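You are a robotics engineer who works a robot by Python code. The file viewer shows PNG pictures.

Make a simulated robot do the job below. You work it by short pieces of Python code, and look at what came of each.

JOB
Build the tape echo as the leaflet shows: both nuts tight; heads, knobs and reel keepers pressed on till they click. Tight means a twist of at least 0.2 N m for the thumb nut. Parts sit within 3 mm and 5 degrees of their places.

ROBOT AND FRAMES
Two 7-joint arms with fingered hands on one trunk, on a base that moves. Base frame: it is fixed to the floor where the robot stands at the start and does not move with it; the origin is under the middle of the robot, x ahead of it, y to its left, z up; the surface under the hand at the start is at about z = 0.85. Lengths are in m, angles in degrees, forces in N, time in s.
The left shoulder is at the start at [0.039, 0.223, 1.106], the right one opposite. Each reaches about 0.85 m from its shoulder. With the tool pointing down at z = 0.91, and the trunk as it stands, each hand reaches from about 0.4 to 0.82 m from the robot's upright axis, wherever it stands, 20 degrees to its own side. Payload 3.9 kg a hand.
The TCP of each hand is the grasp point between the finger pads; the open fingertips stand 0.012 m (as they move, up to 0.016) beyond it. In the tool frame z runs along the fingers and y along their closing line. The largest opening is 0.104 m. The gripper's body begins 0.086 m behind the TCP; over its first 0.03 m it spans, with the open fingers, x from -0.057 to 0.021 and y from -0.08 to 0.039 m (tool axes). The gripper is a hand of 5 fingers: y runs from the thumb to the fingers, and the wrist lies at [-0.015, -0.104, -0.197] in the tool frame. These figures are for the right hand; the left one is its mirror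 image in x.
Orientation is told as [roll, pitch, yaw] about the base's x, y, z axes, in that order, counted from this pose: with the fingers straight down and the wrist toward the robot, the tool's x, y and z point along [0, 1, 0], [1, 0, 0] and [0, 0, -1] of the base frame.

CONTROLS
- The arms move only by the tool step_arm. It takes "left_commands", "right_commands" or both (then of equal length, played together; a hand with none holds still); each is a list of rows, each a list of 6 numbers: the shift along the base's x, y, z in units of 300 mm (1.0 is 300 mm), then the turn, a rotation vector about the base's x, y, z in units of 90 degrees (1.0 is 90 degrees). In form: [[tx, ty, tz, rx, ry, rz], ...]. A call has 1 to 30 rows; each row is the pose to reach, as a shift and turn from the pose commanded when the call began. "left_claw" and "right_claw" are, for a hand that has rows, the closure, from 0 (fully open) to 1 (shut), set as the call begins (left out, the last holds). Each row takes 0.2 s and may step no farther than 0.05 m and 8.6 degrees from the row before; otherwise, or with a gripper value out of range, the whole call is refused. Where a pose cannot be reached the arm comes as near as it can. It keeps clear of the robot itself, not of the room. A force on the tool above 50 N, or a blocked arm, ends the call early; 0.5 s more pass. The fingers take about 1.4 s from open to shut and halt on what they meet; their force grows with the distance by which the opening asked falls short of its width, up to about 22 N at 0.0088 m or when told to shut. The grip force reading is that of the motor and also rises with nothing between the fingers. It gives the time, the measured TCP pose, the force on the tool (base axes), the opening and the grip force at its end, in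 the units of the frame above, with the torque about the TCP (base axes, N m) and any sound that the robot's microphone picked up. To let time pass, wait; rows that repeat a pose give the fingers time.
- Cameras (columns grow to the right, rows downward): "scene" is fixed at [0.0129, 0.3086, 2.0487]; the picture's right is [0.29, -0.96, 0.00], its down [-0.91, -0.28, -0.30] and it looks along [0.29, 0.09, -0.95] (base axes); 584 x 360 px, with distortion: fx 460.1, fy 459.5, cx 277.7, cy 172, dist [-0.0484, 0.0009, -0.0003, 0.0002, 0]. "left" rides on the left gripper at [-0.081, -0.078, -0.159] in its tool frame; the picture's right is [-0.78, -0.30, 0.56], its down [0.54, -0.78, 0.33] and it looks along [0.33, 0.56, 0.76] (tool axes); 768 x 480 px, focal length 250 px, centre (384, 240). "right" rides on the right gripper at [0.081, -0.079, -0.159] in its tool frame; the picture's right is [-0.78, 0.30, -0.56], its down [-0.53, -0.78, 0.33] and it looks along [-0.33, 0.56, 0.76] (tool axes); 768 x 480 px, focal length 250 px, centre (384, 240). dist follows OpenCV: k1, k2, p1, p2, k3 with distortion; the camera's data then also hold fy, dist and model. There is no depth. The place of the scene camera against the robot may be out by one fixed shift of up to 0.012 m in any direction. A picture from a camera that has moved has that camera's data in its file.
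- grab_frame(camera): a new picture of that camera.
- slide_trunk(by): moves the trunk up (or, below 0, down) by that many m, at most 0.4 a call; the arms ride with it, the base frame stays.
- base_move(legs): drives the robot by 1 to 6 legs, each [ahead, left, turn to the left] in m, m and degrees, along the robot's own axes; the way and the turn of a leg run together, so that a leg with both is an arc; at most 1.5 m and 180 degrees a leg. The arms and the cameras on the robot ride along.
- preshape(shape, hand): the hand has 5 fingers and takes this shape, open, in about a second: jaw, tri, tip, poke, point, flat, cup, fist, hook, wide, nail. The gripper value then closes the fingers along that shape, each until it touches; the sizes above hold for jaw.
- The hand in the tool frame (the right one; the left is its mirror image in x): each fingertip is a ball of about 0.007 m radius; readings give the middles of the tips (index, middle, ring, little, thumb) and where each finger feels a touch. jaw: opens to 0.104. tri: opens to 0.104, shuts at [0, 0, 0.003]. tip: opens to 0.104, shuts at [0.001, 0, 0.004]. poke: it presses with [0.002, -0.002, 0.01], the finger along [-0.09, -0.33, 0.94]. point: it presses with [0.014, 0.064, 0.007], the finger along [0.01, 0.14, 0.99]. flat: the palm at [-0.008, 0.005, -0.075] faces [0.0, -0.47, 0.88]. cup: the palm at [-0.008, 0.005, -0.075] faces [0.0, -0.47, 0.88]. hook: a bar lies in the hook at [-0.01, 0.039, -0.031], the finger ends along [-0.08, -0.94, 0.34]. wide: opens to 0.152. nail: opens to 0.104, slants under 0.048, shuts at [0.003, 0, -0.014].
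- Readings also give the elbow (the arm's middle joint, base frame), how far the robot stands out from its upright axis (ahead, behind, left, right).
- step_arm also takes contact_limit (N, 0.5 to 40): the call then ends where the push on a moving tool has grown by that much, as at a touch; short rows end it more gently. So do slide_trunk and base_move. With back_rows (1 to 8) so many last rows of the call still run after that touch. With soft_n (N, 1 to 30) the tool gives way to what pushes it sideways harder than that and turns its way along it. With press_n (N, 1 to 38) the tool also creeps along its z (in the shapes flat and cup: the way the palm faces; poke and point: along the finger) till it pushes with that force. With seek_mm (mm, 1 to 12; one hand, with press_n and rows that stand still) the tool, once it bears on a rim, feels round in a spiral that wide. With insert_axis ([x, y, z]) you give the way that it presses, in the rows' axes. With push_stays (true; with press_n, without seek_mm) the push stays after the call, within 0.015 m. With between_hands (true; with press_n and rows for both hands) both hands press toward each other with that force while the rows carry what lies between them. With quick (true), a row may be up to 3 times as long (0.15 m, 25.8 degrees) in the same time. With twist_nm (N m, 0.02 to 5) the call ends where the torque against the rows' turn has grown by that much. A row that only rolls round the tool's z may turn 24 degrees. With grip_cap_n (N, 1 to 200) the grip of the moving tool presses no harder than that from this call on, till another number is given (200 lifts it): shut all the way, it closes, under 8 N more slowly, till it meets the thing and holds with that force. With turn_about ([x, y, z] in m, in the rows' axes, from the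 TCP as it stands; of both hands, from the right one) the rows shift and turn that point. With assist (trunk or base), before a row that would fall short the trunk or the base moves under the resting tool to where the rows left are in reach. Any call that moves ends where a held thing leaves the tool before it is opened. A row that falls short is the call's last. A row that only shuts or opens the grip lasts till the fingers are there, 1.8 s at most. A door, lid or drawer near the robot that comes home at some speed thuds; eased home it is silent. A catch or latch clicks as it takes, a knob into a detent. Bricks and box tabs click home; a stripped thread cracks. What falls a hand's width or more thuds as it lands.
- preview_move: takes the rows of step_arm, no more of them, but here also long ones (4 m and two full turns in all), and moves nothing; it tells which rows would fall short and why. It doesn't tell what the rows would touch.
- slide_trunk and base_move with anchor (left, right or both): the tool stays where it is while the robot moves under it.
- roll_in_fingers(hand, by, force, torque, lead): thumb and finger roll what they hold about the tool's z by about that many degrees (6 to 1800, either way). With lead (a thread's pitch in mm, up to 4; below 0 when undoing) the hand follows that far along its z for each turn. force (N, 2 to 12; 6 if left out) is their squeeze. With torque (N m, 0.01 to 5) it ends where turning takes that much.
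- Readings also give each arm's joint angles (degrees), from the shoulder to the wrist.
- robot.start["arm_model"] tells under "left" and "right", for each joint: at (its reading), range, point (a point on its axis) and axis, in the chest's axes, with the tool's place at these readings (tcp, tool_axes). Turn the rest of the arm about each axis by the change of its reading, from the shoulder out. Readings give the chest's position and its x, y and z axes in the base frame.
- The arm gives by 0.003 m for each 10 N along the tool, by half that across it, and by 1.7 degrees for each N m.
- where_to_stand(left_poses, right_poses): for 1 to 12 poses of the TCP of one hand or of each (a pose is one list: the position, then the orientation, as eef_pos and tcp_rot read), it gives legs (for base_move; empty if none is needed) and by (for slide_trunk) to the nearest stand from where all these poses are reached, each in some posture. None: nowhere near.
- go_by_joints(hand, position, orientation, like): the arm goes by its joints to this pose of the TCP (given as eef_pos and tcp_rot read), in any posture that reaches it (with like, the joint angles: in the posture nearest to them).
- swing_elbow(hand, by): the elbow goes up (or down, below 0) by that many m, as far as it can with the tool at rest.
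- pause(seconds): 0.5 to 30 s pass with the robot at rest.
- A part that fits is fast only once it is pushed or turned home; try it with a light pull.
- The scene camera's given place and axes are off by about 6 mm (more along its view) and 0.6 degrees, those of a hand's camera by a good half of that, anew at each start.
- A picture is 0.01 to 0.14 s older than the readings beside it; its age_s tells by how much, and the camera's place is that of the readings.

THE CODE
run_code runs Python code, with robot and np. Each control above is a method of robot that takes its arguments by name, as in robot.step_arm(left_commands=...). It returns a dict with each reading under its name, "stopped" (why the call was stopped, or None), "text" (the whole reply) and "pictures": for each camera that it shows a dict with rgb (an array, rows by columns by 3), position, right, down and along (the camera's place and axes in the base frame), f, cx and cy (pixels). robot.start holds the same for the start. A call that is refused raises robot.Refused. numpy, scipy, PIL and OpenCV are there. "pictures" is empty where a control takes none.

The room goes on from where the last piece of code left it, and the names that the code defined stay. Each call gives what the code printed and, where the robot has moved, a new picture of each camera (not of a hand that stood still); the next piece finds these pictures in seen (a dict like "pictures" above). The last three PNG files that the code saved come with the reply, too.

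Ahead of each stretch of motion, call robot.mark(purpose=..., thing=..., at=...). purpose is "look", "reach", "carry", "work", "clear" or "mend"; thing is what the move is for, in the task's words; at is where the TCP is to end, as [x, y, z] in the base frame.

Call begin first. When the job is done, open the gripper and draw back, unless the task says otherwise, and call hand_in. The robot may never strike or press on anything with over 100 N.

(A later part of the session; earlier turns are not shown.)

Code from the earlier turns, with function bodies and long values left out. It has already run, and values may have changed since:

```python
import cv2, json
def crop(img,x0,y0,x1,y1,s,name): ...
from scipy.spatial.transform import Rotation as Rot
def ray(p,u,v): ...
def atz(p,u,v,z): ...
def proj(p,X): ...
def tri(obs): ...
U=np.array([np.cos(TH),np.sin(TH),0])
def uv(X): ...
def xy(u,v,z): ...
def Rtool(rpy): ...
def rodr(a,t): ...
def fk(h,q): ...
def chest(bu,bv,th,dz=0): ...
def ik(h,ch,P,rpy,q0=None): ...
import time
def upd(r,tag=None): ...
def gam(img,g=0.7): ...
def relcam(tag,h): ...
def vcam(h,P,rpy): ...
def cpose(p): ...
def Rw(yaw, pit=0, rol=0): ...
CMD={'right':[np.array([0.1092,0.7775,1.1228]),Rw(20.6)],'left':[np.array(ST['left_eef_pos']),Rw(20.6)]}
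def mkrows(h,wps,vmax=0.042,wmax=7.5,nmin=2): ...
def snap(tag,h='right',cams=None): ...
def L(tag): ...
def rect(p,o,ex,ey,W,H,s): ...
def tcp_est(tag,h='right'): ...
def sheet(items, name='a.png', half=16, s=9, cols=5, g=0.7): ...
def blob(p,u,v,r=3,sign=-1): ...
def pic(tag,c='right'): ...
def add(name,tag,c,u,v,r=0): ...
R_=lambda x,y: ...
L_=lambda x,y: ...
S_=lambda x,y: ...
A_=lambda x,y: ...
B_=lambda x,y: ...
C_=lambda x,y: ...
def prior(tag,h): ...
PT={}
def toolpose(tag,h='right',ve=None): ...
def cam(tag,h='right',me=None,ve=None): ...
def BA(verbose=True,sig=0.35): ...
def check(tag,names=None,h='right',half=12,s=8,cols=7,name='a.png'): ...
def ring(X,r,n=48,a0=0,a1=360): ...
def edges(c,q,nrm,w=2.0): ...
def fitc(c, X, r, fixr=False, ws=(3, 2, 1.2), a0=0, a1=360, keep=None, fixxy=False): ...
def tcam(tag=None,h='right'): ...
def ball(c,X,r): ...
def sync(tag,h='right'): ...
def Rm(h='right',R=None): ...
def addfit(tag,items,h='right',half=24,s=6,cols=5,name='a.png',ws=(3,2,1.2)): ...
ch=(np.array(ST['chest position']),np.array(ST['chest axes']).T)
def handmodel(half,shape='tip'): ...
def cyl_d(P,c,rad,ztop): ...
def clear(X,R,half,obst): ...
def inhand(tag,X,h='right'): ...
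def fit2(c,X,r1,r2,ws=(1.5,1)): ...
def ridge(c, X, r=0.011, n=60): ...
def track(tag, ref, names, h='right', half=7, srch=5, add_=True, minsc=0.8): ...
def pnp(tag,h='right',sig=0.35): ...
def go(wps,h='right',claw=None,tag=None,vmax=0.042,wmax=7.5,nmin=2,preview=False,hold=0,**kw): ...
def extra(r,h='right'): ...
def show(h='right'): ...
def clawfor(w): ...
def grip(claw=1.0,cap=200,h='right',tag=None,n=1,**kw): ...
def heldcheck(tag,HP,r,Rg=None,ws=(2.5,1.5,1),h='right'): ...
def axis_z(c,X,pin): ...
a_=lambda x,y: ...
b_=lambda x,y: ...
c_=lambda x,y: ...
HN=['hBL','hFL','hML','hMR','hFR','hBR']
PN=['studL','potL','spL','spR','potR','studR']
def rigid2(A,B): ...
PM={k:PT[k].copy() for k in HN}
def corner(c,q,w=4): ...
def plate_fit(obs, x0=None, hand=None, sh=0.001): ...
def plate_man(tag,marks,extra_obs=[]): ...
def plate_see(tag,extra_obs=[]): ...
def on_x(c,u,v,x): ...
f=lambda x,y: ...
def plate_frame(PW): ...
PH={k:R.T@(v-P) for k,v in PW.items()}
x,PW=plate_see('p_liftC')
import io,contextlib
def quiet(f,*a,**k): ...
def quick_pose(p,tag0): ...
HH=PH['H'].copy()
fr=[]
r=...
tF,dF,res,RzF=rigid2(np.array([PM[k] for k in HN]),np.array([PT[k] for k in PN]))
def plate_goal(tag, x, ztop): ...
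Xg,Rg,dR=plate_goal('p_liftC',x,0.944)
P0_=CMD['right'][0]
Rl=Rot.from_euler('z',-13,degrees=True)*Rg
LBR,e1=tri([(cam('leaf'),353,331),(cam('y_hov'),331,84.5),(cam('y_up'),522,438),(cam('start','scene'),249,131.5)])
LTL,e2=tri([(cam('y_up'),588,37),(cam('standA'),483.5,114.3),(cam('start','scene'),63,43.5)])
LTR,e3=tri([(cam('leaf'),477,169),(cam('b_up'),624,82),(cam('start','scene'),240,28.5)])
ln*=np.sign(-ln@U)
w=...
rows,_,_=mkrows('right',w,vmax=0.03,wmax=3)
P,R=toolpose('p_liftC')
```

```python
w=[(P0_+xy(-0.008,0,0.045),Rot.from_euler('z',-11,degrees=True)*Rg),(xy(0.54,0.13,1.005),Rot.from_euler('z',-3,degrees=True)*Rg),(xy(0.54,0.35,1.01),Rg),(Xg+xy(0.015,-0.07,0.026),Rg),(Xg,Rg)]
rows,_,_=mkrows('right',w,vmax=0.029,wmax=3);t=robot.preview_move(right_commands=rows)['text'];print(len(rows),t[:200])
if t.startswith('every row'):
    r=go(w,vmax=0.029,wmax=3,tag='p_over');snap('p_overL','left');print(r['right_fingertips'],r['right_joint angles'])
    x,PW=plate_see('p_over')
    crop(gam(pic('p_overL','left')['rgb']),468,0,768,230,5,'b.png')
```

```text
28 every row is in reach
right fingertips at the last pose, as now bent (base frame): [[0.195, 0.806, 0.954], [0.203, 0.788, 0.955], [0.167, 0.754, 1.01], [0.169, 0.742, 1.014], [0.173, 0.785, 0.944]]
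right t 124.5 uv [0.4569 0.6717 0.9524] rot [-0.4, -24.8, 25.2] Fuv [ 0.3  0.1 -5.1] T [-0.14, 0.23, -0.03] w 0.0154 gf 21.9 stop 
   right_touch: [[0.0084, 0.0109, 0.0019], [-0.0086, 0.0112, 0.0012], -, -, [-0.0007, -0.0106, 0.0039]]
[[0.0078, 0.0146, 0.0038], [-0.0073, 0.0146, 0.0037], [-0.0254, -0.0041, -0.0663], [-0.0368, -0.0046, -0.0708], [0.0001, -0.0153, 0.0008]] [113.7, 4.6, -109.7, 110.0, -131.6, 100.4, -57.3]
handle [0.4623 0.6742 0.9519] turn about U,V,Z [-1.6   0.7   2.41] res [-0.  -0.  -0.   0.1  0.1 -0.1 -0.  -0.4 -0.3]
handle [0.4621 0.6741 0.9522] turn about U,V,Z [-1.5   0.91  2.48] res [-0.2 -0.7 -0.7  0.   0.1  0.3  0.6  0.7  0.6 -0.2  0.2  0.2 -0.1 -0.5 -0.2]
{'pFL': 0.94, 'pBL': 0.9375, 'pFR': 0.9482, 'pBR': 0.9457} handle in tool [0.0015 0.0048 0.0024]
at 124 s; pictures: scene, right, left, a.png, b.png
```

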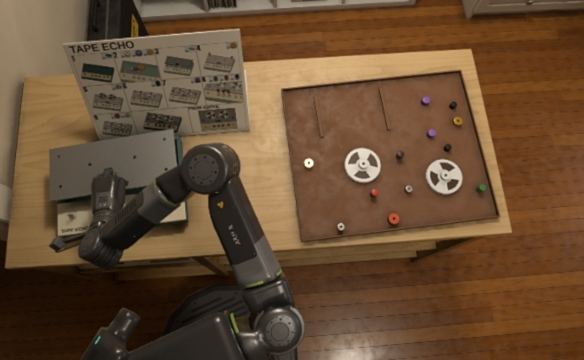

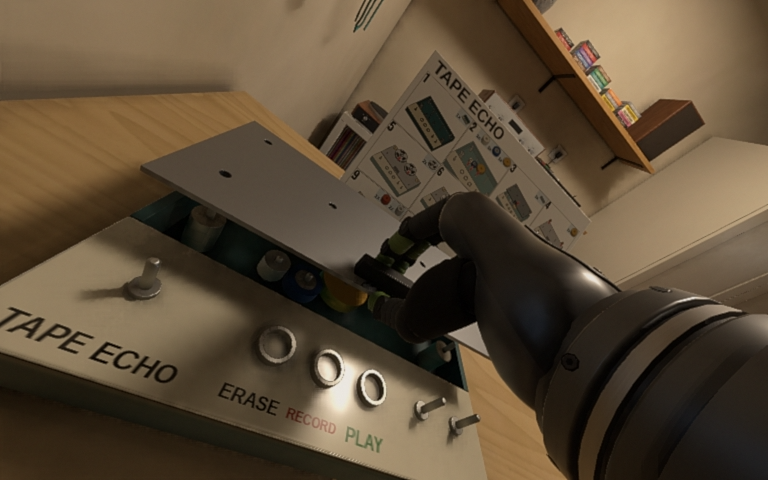

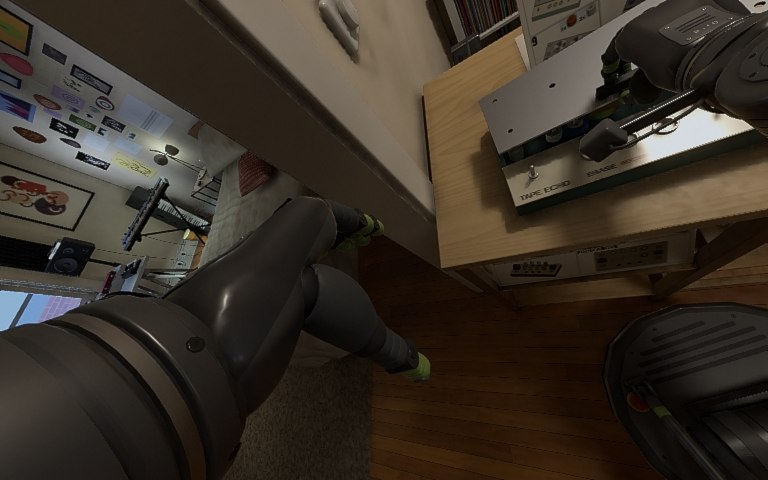

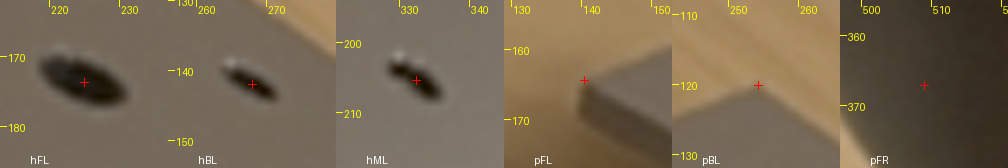

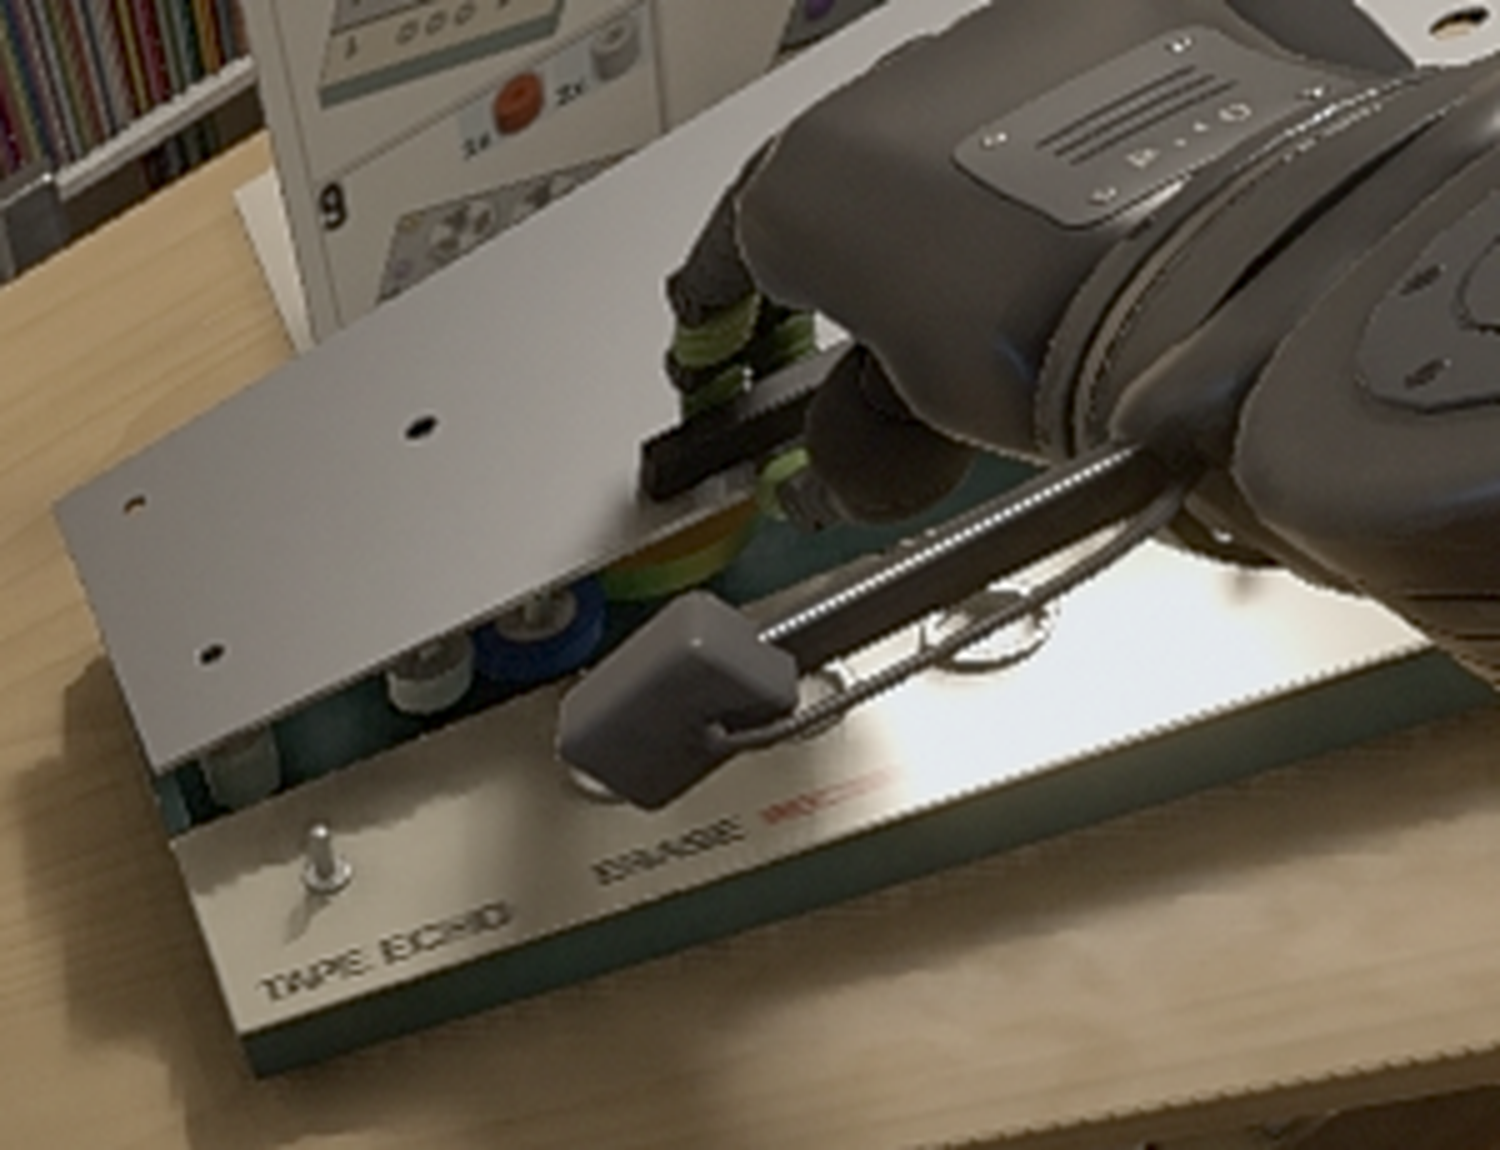

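```python
def addrings(tag,ks=('ring1','ring2','ring3'),h='right'):
    c=cam(tag,h)
    for k in ks: add(k,tag,h,*proj(c,ridge(c,PT[k])))
snap('p_o2','right',cams=['right','left','scene'])
print(np.abs(pic('p_o2')['rgb'].astype(float)-pic('p_over')['rgb']).mean())
addrings('p_o2')
print(check('p_o2',['gL','pP','potR','cPL','cFR','cPR','ring1','ring2','ring3'],half=14,s=6,cols=9,name='b.png'))
cl=dict(cam('standA','left'));cl['rgb']=pic('p_o2','left')['rgb'];cs=dict(cam('standA','scene'));cs['rgb']=pic('p_o2','scene')['rgb'];c=cam('p_o2')
it=[(k,cl,*proj(cl,PT[k])) for k in('gL','cFL','cPL')]+[(k,cl,*proj(cl,PW[k])) for k in('hBL','hFL','hML','pFL','pBL')]+[(k,cs,*proj(cs,PW[k])) for k in('hBL','hFL','hML','hMR','hBR')]+[(k,c,*proj(c,PW[k])) for k in('hBL','hFL','hML','hMR')]
sheet(it,'c.png',half=10,s=8,cols=9)
```

```text
9.87762496383102
{'gL': array([153.5, 261.1]), 'pP': array([443.5, 400.2]), 'potR': array([454.2, 343.9]), 'cPL': array([128.5, 215.3]), 'cPR': array([467.2, 391.9]), 'ring1': array([277.6, 343.4]), 'ring2': array([329.1, 366.5]), 'ring3': array([373.5, 386.5])}
at 124 s; pictures: b.png, c.png
```

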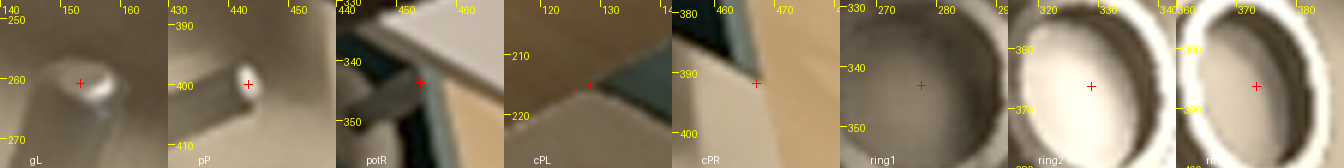

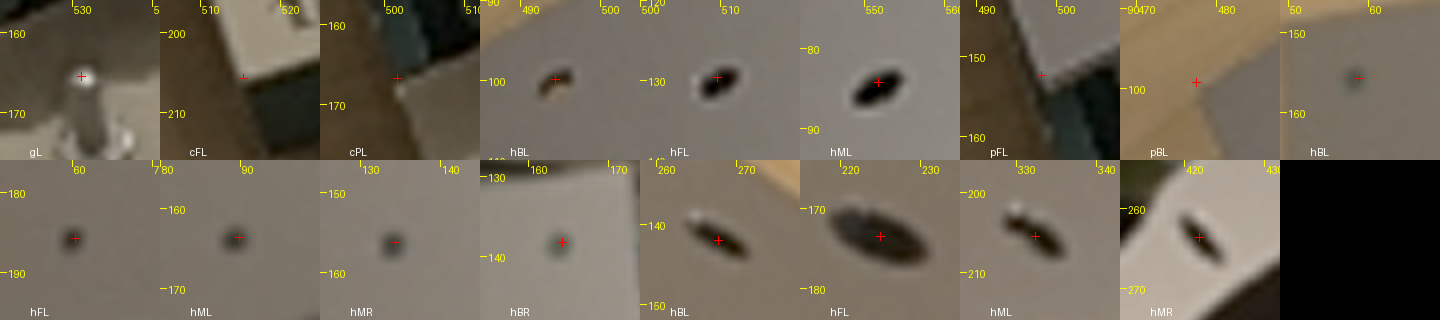

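```python
add('gL','p_o2','right',153.5,260.6);add('pP','p_o2','right',443.2,400.4);add('cPR','p_o2','right',467.2,391.9);pnp('p_o2')
def plate_multi(tag,PW0,use=('right','left','scene'),hs=('hBL','hFL','hML','hMR','hBR'),show_=True):
    c=cam(tag);obs=[];it=[]
    cl=dict(cam('standA','left'));cl['rgb']=pic(tag,'left')['rgb'];cs=dict(cam('standA','scene'));cs['rgb']=pic(tag,'scene')['rgb']
    q=corner(cl,proj(cl,PT['cFL']),3);c0=dict(cl);c0['rgb']=pic('standA','left')['rgb'];q0=corner(c0,proj(cl,PT['cFL']),3);cl['cx']+=q[0]-q0[0];cl['cy']+=q[1]-q0[1];print('left shift',q-q0)
    for nm,cc,ks,rr in(('right',c,('hBL','hFL','hML','hMR'),7),('left',cl,('hFL','hML'),4),('scene',cs,('hBL','hFL','hML','hMR','hBR'),2)):
        if nm not in use: continue
        for k in ks:
            if k not in hs: continue
            q=np.array(blob(cc,*proj(cc,PW0[k]),rr if not(nm=='right' and k=='hMR') else 5));obs.append((cc,k,q));it.append((k+nm,cc,*q))
    P,R=toolpose(tag);x,PW=plate_fit(obs,hand=P+R@HH,sh=0.001)
    if show_: sheet(it,half=10,s=7,cols=11)
    for a,b in zip(HN,PN): print(a,'post minus hole',(uv(PT[b]-PW[a])*1000).round(1))
    for k in PW: PH[k]=R.T@(PW[k]-P)
    return x,PW
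x,PW=plate_multi('p_o2',PW)
sync('p_o2');Xg,Rg,dR=plate_goal('p_o2',x,0.9385);print(uv(Xg-CMD['right'][0])*1000,np.degrees(uv(dR.as_rotvec())))
```

```text
pnp [-0.1 -0.1 -0.2] [-0.02 -0.    0.01] {'cPR': [0.1, -0.1], 'gL': [0.2, -0.0], 'ring1': [-0.1, 0.1], 'ring2': [-0.3, 0.2], 'ring3': [-0.1, 0.1], 'pP': [0.3, -0.3]}
left shift [0.0596 0.1322]
handle [0.4615 0.6743 0.9519] turn about U,V,Z [-1.56  0.66  2.37] res [-0.7 -0.7 -2.  -0.6 -0.4  0.1  0.  -0.5 -0.7 -1.   1.  -1.5  2.5  0.2  2.  -0.2  2.5 -0.5  1.8 -0.4  1.8 -0.6 -0.7 -0.7 -0.4]
hBL post minus hole [  4.1  -2.3 -26.4]
hFL post minus hole [  4.4  -0.6 -29.9]
hML post minus hole [ 2.4 -0.9 -9.7]
hMR post minus hole [ -0.3  -1.6 -12.9]
hFR post minus hole [ -1.8  -0.4 -37.1]
hBR post minus hole [ -2.2  -2.  -33.7]
sync [-0.   0.5 -0. ] rot err [-0.13  0.48 -0.04]
[ 0.867  -0.0207 -5.2004] [ 1.5681 -0.6456 -1.2892]
at 124 s; pictures: a.png
```

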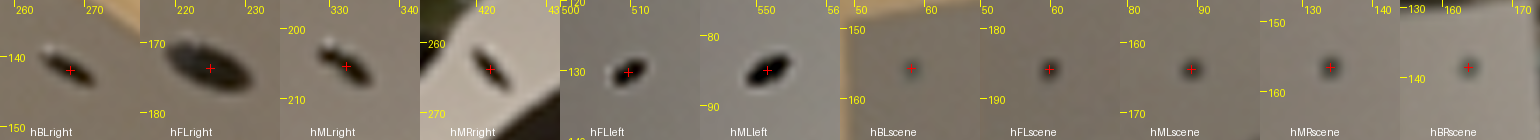

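```python
r=go([(Xg,Rg)],vmax=0.002,wmax=0.6)
def plate_look(tag,hs=('hBL','hFL','hML','hMR','hBR'),use=('right','left','scene')):
    snap(tag,'right',cams=['right','left','scene']);addrings(tag);quiet(track,tag,'p_o2',['gL','pP'],half=4);pnp(tag)
    P,R=toolpose(tag);return plate_multi(tag,{k:P+R@v for k,v in PH.items()},use=use,hs=hs)
x,PW=plate_look('p_o3')
sync('p_o3');Xg,Rg,dR=plate_goal('p_o3',x,0.9385);print(uv(Xg-CMD['right'][0])*1000,np.degrees(uv(dR.as_rotvec())))
```

```text
right t 125.9 uv [0.4576 0.6696 0.9476] rot [1.2, -25.5, 23.4] Fuv [ 0.9 -1.4 -5. ] T [-0.12, 0.22, 0.02] w 0.0154 gf 21.6 stop 
   right_touch: [[0.0101, 0.0099, 0.0018], [-0.0067, 0.0093, 0.0018], -, -, [0.0009, -0.0112, 0.004]]
pnp [ 0.2  0.5 -0.4] [-0.01  0.    0.  ] {'gL': [0.1, -0.0], 'ring1': [-0.1, 0.1], 'ring2': [-0.1, 0.1], 'ring3': [-0.3, 0.1], 'pP': [0.2, -0.3]}
left shift [0.0192 0.1499]
handle [0.4614 0.6734 0.9472] turn about U,V,Z [-0.29 -0.81 -0.46] res [-1.4 -0.7 -2.2 -1.2  0.7  0.6  0.4  0.5 -0.2  0.3  0.6 -0.4  1.6 -1.1  1.9 -1.1  2.7 -1.3  1.7 -1.2  1.7 -1.7 -1.8 -0.1 -0.1]
hBL post minus hole [ -3.1   2.9 -27.4]
hFL post minus hole [ -2.4   0.6 -28.6]
hML post minus hole [-0.7  2.9 -8. ]
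hMR post minus hole [ 2.4  2.6 -8.9]
hFR post minus hole [  4.8   1.8 -30.2]
hBR post minus hole [  4.3   4.2 -29. ]
sync [-0.3 -1.7  0.1] rot err [-0.19  0.36  0.12]
[ 1.167   0.6235 -0.3668] [0.2846 0.8127 1.5427]
at 126 s; pictures: scene, right, a.png
```

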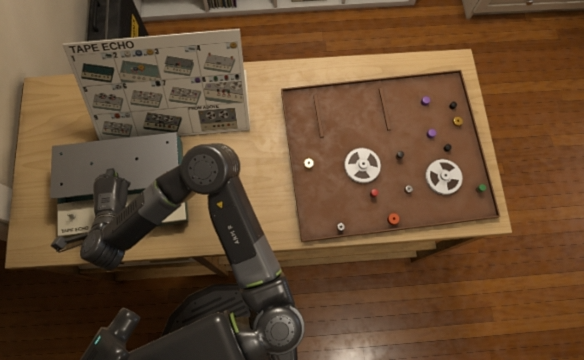

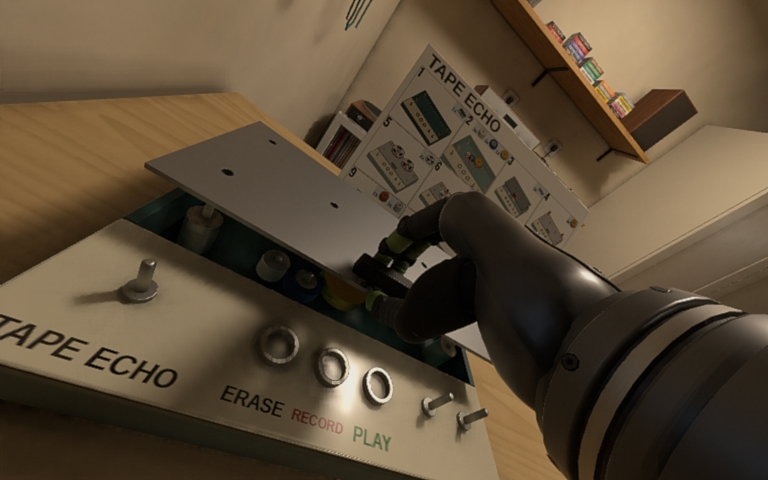

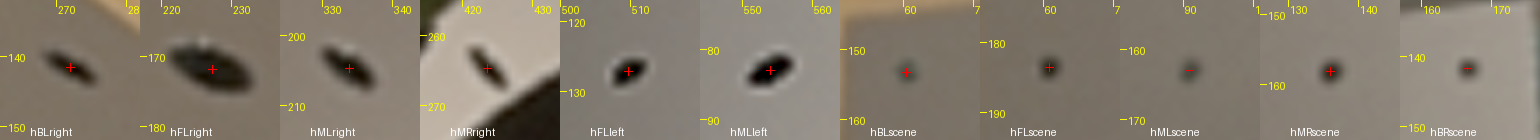

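```python
for dt in (0.5,0.6,0.7,0.5):
    r=upd(robot.pause(seconds=dt));p=robot.grab_frame(camera='right')['pictures']['right']
    print(r['clock'],p['age_s'],quick_pose(p,'p_o3'),r['right_tcp_rot'],r['right_fingertips'][0],r['right_fingertips'][1],r['right_fingertips'][4],r['right_gripper_force'])
```

```text
126.4 0.018 [-0.18 -0.8  -0.57] [1.3, -25.7, 23.4] [0.0092, 0.0141, 0.0042] [-0.0068, 0.0148, 0.0037] [0.0006, -0.0162, 0.0022] 22.8
127.0 0.018 [-0.04 -0.86 -0.59] [1.3, -25.7, 23.4] [0.0092, 0.0141, 0.0042] [-0.0068, 0.0148, 0.0037] [0.0006, -0.0162, 0.0022] 22.5
127.7 0.019 [-0.03 -0.88 -0.57] [1.3, -25.7, 23.4] [0.0092, 0.0141, 0.0042] [-0.0068, 0.0148, 0.0037] [0.0006, -0.0162, 0.0022] 22.5
128.2 0.029 [-0.13 -0.93 -0.58] [1.3, -25.7, 23.4] [0.0092, 0.0141, 0.0042] [-0.0068, 0.0148, 0.0037] [0.0006, -0.0162, 0.0022] 21.7
at 128 s; pictures: scene
```

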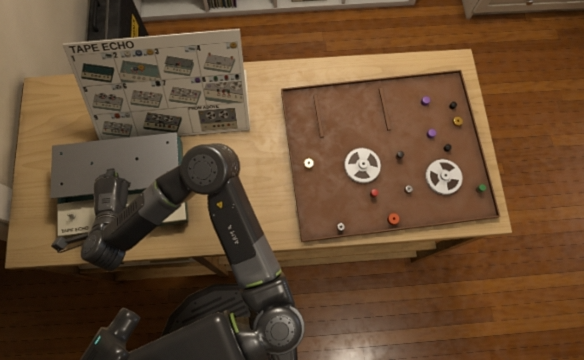

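```python
Rg=Rot.from_rotvec(np.radians(xy(0.1,0.7,1.3)))*CMD['right'][1];Xg=CMD['right'][0]+xy(0.0010,0.0007,-0.0005)
r=go([(Xg,Rg)],vmax=0.001,wmax=0.4)
x,PW=plate_look('p_o4')
sync('p_o4');Xg,Rg,dR=plate_goal('p_o4',x,0.9385);print(uv(Xg-CMD['right'][0])*1000,np.degrees(uv(dR.as_rotvec())))
```

```text
right t 129.7 uv [0.4581 0.6723 0.9468] rot [1.6, -25.1, 24.4] Fuv [ 0.   0.6 -4.8] T [-0.16, 0.29, -0.01] w 0.0154 gf 21.9 stop 
   right_touch: [[0.01, 0.0105, 0.0028], [-0.0069, 0.0092, 0.0023], -, -, [0.0012, -0.011, 0.004]]
pnp [-0.3 -0.2 -0. ] [-0.01  0.   -0.02] {'gL': [0.1, -0.0], 'ring1': [-0.2, 0.0], 'ring2': [-0.1, 0.0], 'ring3': [-0.2, 0.1], 'pP': [0.3, -0.1]}
left shift [0.0097 0.131 ]
handle [0.4615 0.6749 0.9465] turn about U,V,Z [ 0.38 -0.39 -0.09] res [-0.4 -0.4 -2.2 -0.8  1.2  1.5 -1.4 -3.1 -0.2  0.1  2.  -1.1  1.6 -0.5  0.8 -0.8  1.7 -0.5  0.8  0.3  2.1 -0.  -2.3 -0.3  0.1]
hBL post minus hole [ -2.2   0.8 -27.7]
hFL post minus hole [ -1.5  -1.  -29.4]
hML post minus hole [-0.3  0.9 -7.6]
hMR post minus hole [ 2.   0.6 -7.1]
hFR post minus hole [  3.9   0.  -27.7]
hBR post minus hole [  3.4   1.9 -25.9]
sync [-0.3  0.7 -0.4] rot err [ 0.11  0.22 -0.11]
[ 1.0608 -0.8062  0.2812] [-0.3795  0.3834  1.172 ]
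at 130 s; pictures: scene, a.png
```

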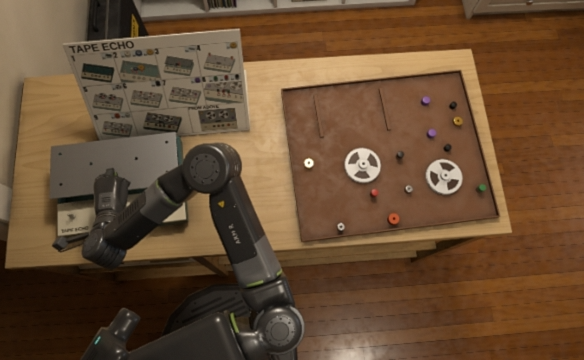

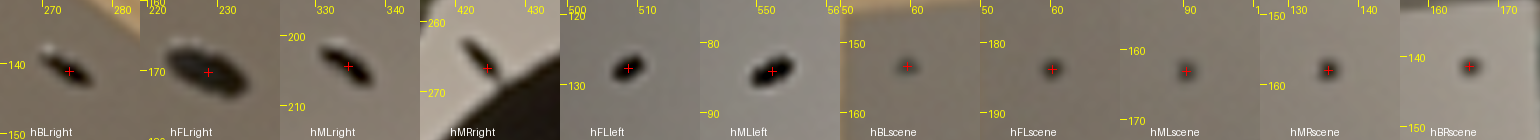

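```python
Rg=Rot.from_rotvec(np.radians(xy(-0.3,0.3,1.0)))*CMD['right'][1];Xg=CMD['right'][0]+xy(0.0010,-0.0005,0)
r=go([(Xg,Rg),(Xg-[0,0,0.018],Rg)],vmax=0.002,wmax=0.35,contact_limit=2.5)
snap('p_o5','right',cams=['right','left','scene'])
crop(gam(pic('p_o5')['rgb'],0.6),130,100,490,330,4,'b.png');crop(gam(pic('p_o5','left')['rgb']),468,0,768,230,4,'c.png')
```

```text
right t 132.9 uv [0.4588 0.6701 0.929 ] rot [1.1, -24.4, 25.6] Fuv [-0.1 -0.4 -5.7] T [-0.15, 0.27, -0.01] w 0.015 gf 21.9 stop 
   right_touch: [[0.0091, 0.0114, 0.0025], [-0.0067, 0.0097, 0.0014], -, -, [0.0008, -0.0108, 0.004]]
at 133 s; pictures: scene, right, b.png, c.png
```

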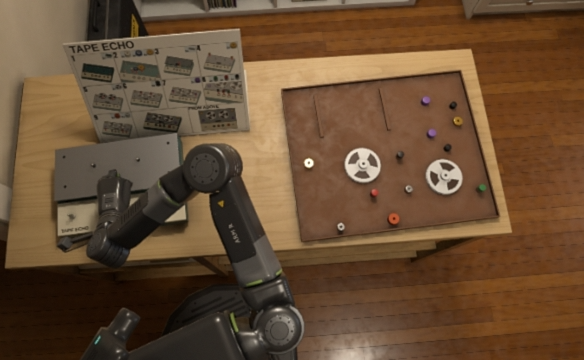

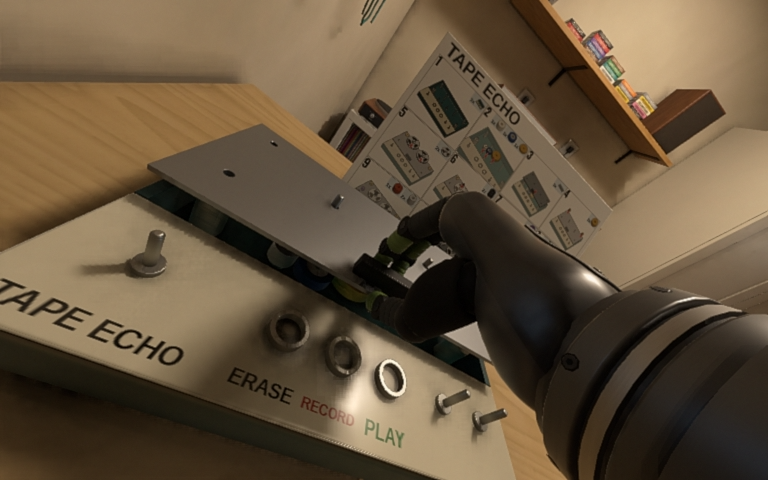

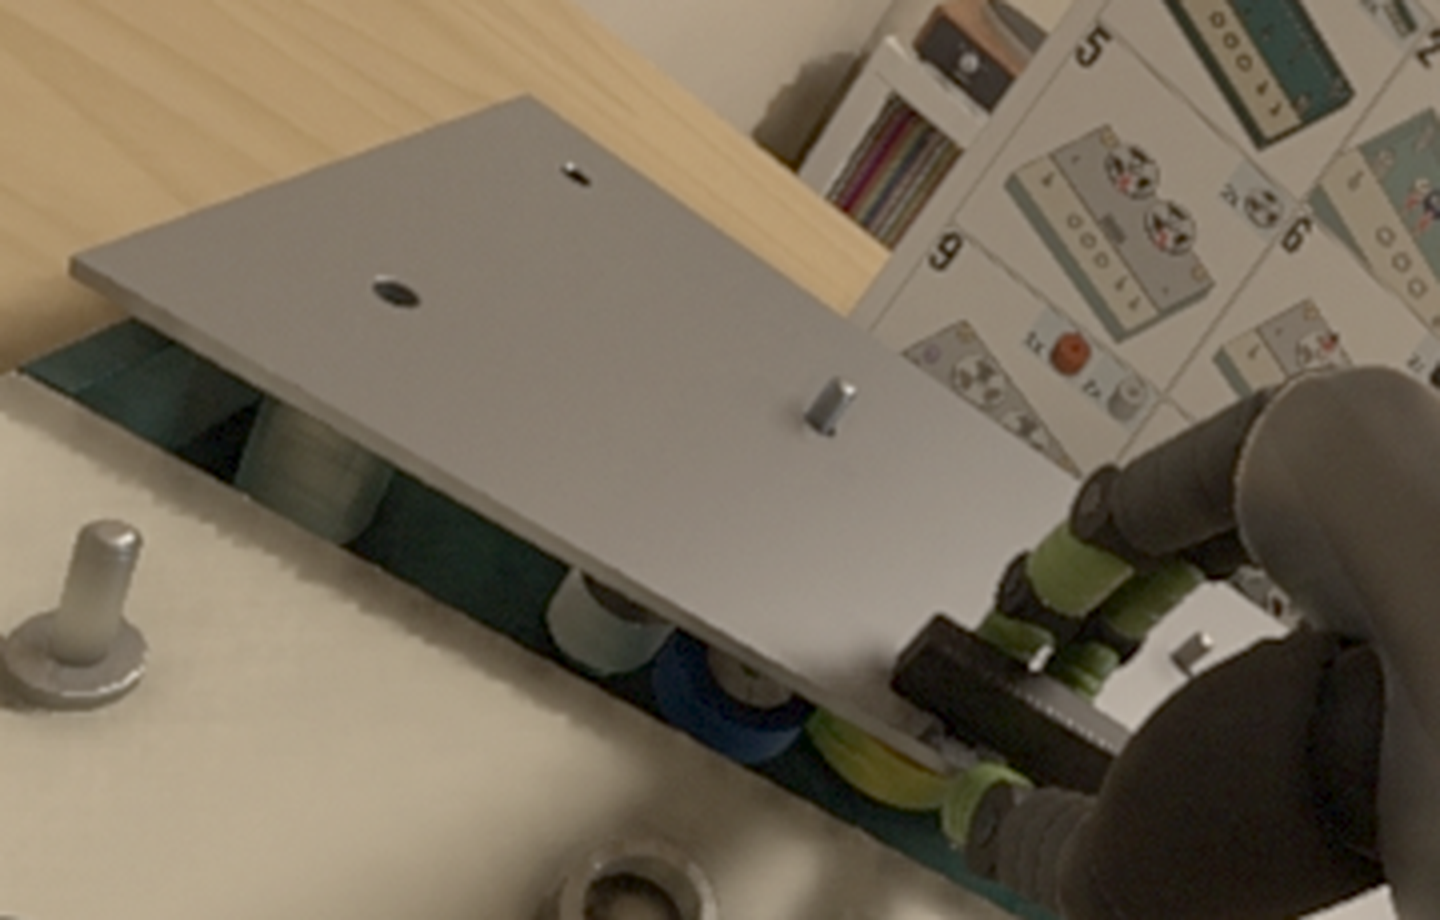

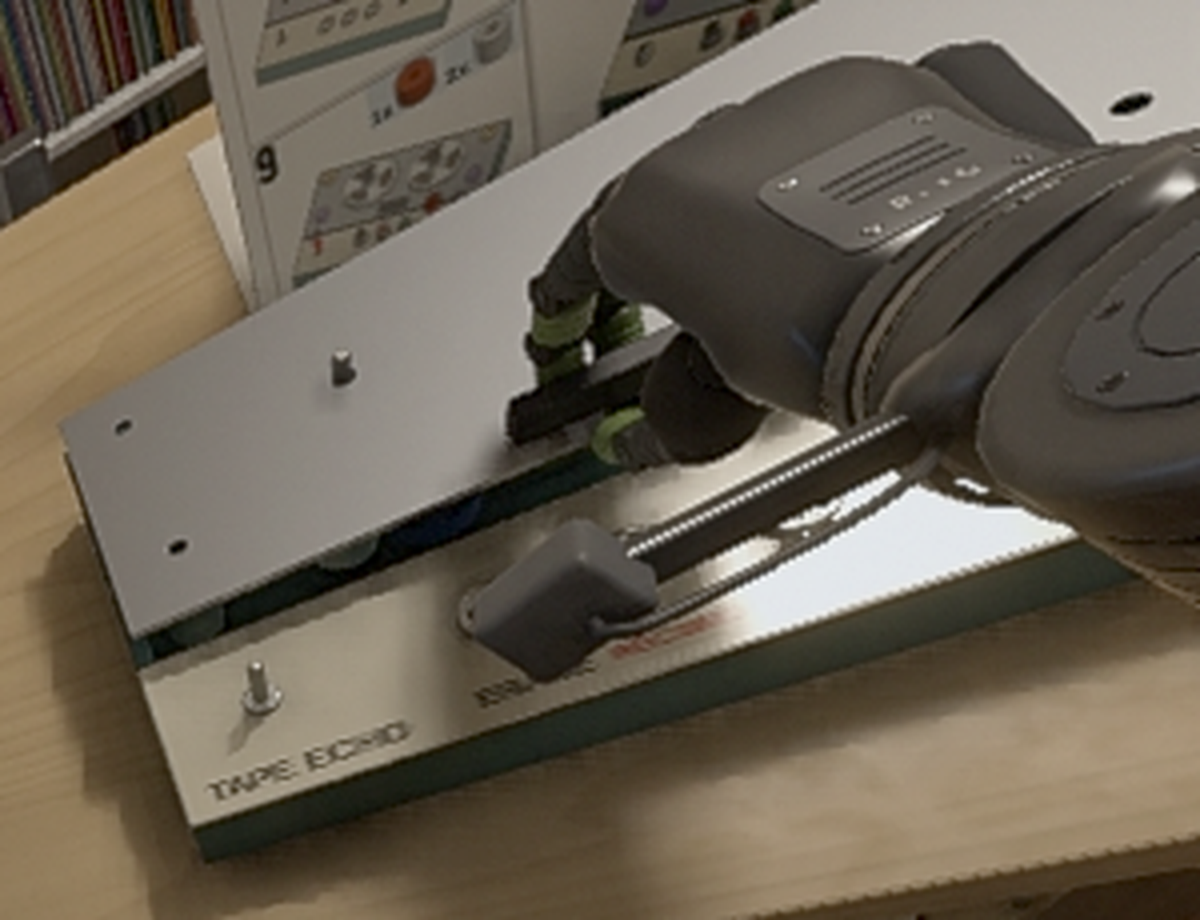

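```python
addrings('p_o5');quiet(track,'p_o5','p_o2',['gL','pP'],half=4);pnp('p_o5')
def plate_multi2(tag):
    P,R=toolpose(tag);PW0={k:P+R@v for k,v in PH.items()};c=cam(tag);obs=[];it=[]
    cl=dict(cam('standA','left'));cl['rgb']=pic(tag,'left')['rgb'];cl['cy']+=0.13;cs=dict(cam('standA','scene'));cs['rgb']=pic(tag,'scene')['rgb']
    for nm,cc,ks,rr in(('right',c,('hBL','hFL'),7),('left',cl,('hFL','hBL'),4),('left',cl,('hFR',),8),('scene',cs,('hBL','hFL','hBR'),2)):
        for k in ks:
            q=np.array(blob(cc,*proj(cc,PW0[k]),rr));obs.append((cc,k,q));it.append((k+nm,cc,*q))
    x,PW=plate_fit(obs,hand=P+R@HH,sh=0.001);sheet(it,half=10,s=7,cols=11)
    for a,b in zip(HN,PN): print(a,'post minus hole',(uv(PT[b]-PW[a])*1000).round(1))
    for k in PW: PH[k]=R.T@(PW[k]-P)
    return x,PW
x,PW=plate_multi2('p_o5')
sync('p_o5');Xg,Rg,dR=plate_goal('p_o5',x,0.9205);print(uv(Xg-CMD['right'][0])*1000,np.degrees(uv(dR.as_rotvec())))
```

```text
pnp [-0.2  0.  -0.1] [0.   0.   0.01] {'ring1': [-0.4, -0.1], 'ring2': [1.5, 0.2], 'ring3': [-0.5, -0.1]}
handle [0.4632 0.6735 0.9281] turn about U,V,Z [-1.09  0.29  0.8 ] res [-0.5 -0.4 -0.4 -0.2 -0.4 -0.5 -0.  -0.5 -0.1 -0.2  1.9  0.3  1.2  0.1  1.4 -0.4 -1.2 -0.1 -0.5]
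hBL post minus hole [-1.6  0.9 -4.4]
hFL post minus hole [-1.   0.4 -7.3]
hML post minus hole [-1.   1.5 13.2]
hMR post minus hole [-0.5  1.  10.8]
hFR post minus hole [  0.2   1.2 -12.4]
hBR post minus hole [-0.3  1.8 -9.6]
sync [-0.4 -0.8  0.3] rot err [-0.21  0.55 -0.12]
[-0.7045  0.6091  0.6219] [ 1.0946 -0.2778  0.2823]
at 133 s; pictures: a.png
```

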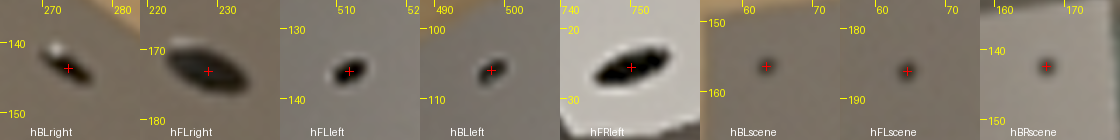

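```python
Rg=Rot.from_rotvec(np.radians(xy(0.8,-0.1,0.28)))*CMD['right'][1];Xg=CMD['right'][0]+xy(-0.0008,0.0009,0)
r=go([(Xg,Rg),(Xg-[0,0,0.018],Rg)],vmax=0.002,wmax=0.35,contact_limit=3.5)
snap('p_o6','right',cams=['right','left','scene'])
crop(gam(pic('p_o6')['rgb'],0.6),130,100,490,330,4,'b.png');crop(gam(pic('p_o6','left')['rgb']),468,0,768,230,4,'c.png')
```

```text
!! off by [0.7 0.9 3.1]
right t 136.2 uv [0.4585 0.6723 0.9136] rot [1.8, -24.4, 25.2] Fuv [ 0.2  0.2 -4.9] T [-0.11, 0.26, 0.04] w 0.0149 gf 21.8 stop stopped in row 14 (right hand): the force on the tool changed by as much as was asked; the
   right_touch: [[0.0093, 0.0116, 0.0027], [-0.0068, 0.0109, 0.0018], -, -, [0.0011, -0.0111, 0.0047]]
at 136 s; pictures: scene, right, b.png, c.png
```

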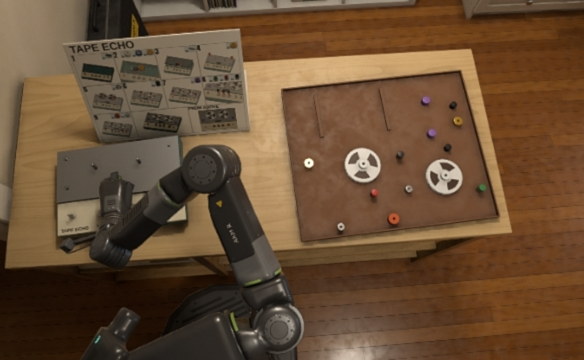

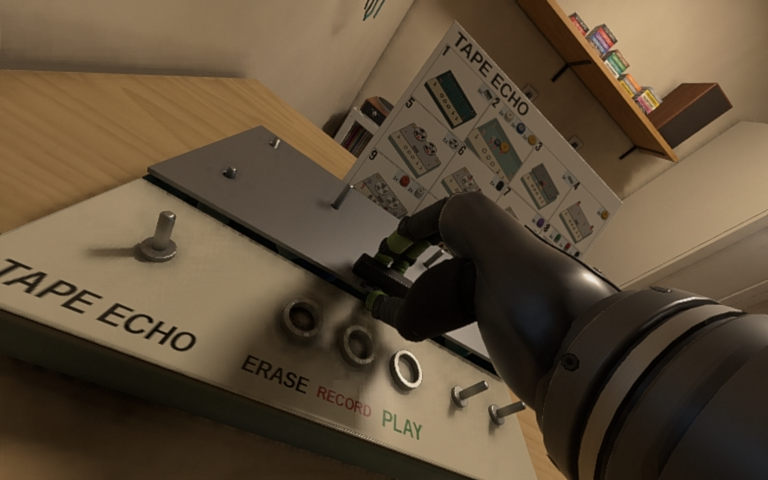

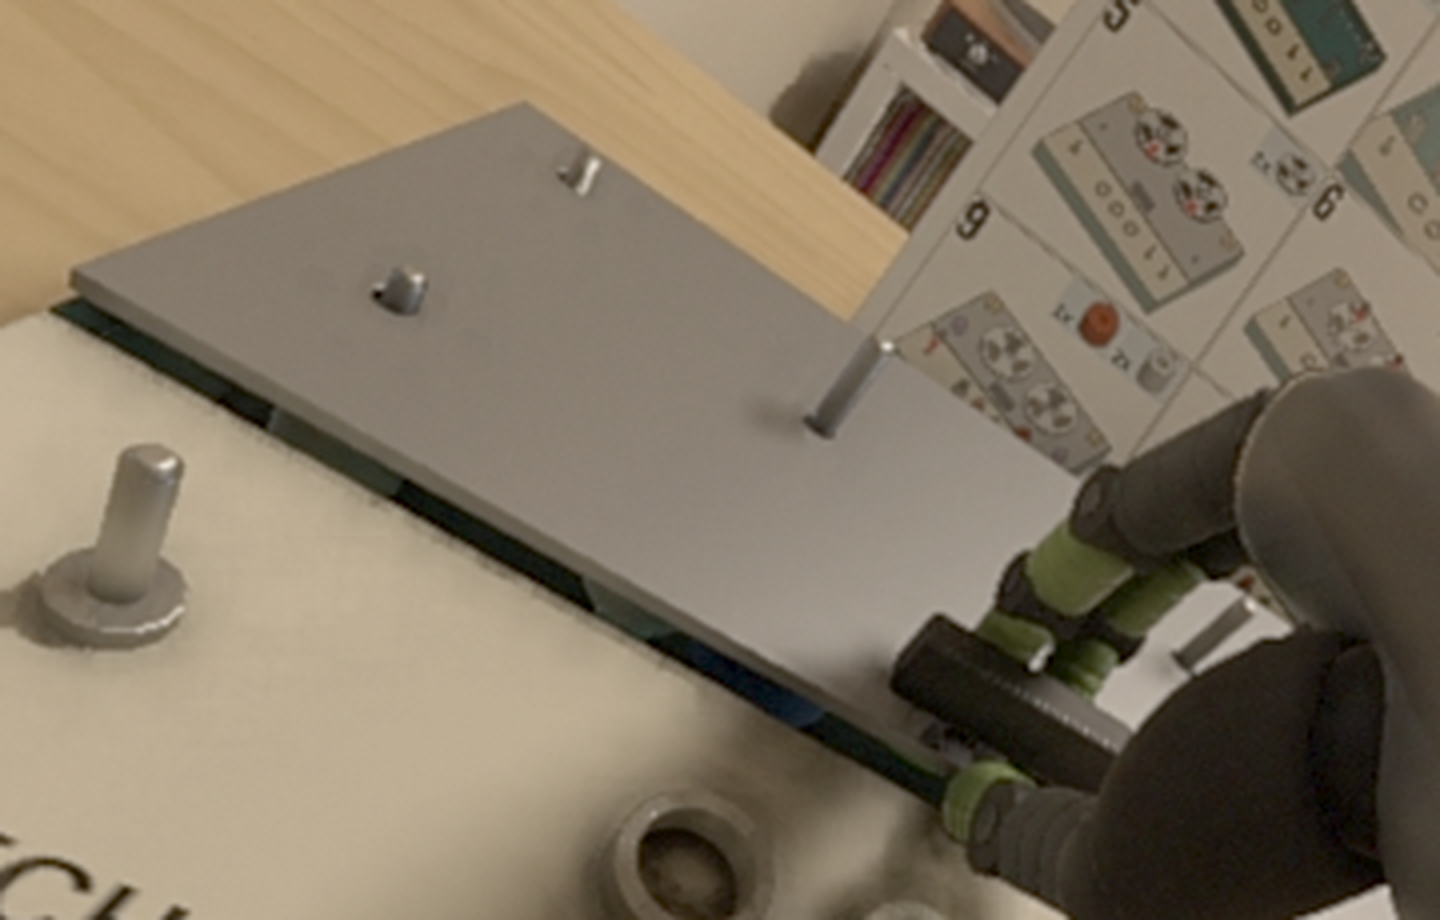

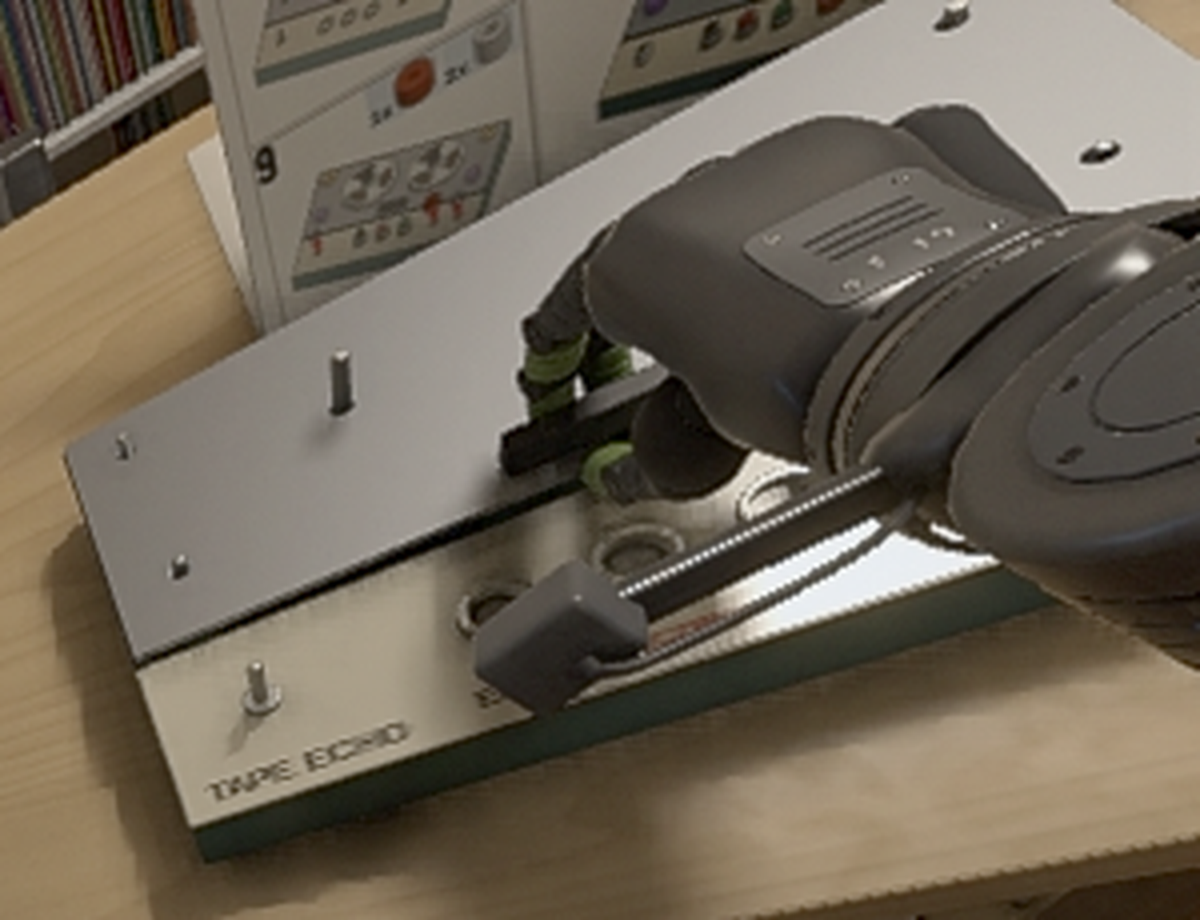

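```python
Rg=Rot.from_rotvec(np.radians(xy(0,3.3,0)))*CMD['right'][1]
r=go([(CMD['right'][0]+[0,0,0.0003],Rg)],wmax=1.0)
r=grip(1.0,3,n=2)
X=CMD['right'][0]+xy(-0.006,0,0.06)
robot.mark(purpose='clear',thing='deck plate',at=list(X))
r=go([(CMD['right'][0]+[0,0,0.02],None),(X,Rw(8,10))],claw=clawfor(0.029),hold=2,vmax=0.02,tag='p_up',grip_cap_n=200)
snap('p_upL','left')
crop(gam(pic('p_up')['rgb'],0.6),100,100,490,400,3.6,'b.png');crop(gam(pic('p_upL','left')['rgb']),468,0,768,230,4,'c.png')
```

```text
right t 137.9 uv [0.459  0.672  0.9138] rot [2.0, -21.5, 25.2] Fuv [ 0.8  0.2 -3.4] T [-0.1, 0.15, 0.02] w 0.015 gf 22.0 stop 
   right_touch: [[0.0092, 0.0103, 0.0026], [-0.0089, 0.0107, 0.0025], -, -, [0.0013, -0.0112, 0.0042]]
right t 138.8 uv [0.4583 0.6715 0.9151] rot [2.2, -21.7, 25.1] Fuv [ 0.6 -0.  -1.9] T [-0.04, 0.1, -0.01] w 0.0161 gf 4.0 stop 
   right_mean force: [0.73, 0.16, -2.95]
   right_touch: [[0.0101, 0.0114, 0.0028], [-0.0084, 0.0105, 0.0023], -, -, [0.0022, -0.0143, 0.0074]]
  tips [0.0092, 0.0146, 0.0039] [0.0003, -0.0171, 0.0024]
right t 141.8 uv [0.4512 0.6728 0.9746] rot [0.1, -9.8, 28.7] Fuv [ 0.1 -0.4  0.8] T [-0.02, 0.02, -0.04] w 0.0265 gf 0.0 stop
at 142 s; pictures: scene, right, b.png, c.png
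```

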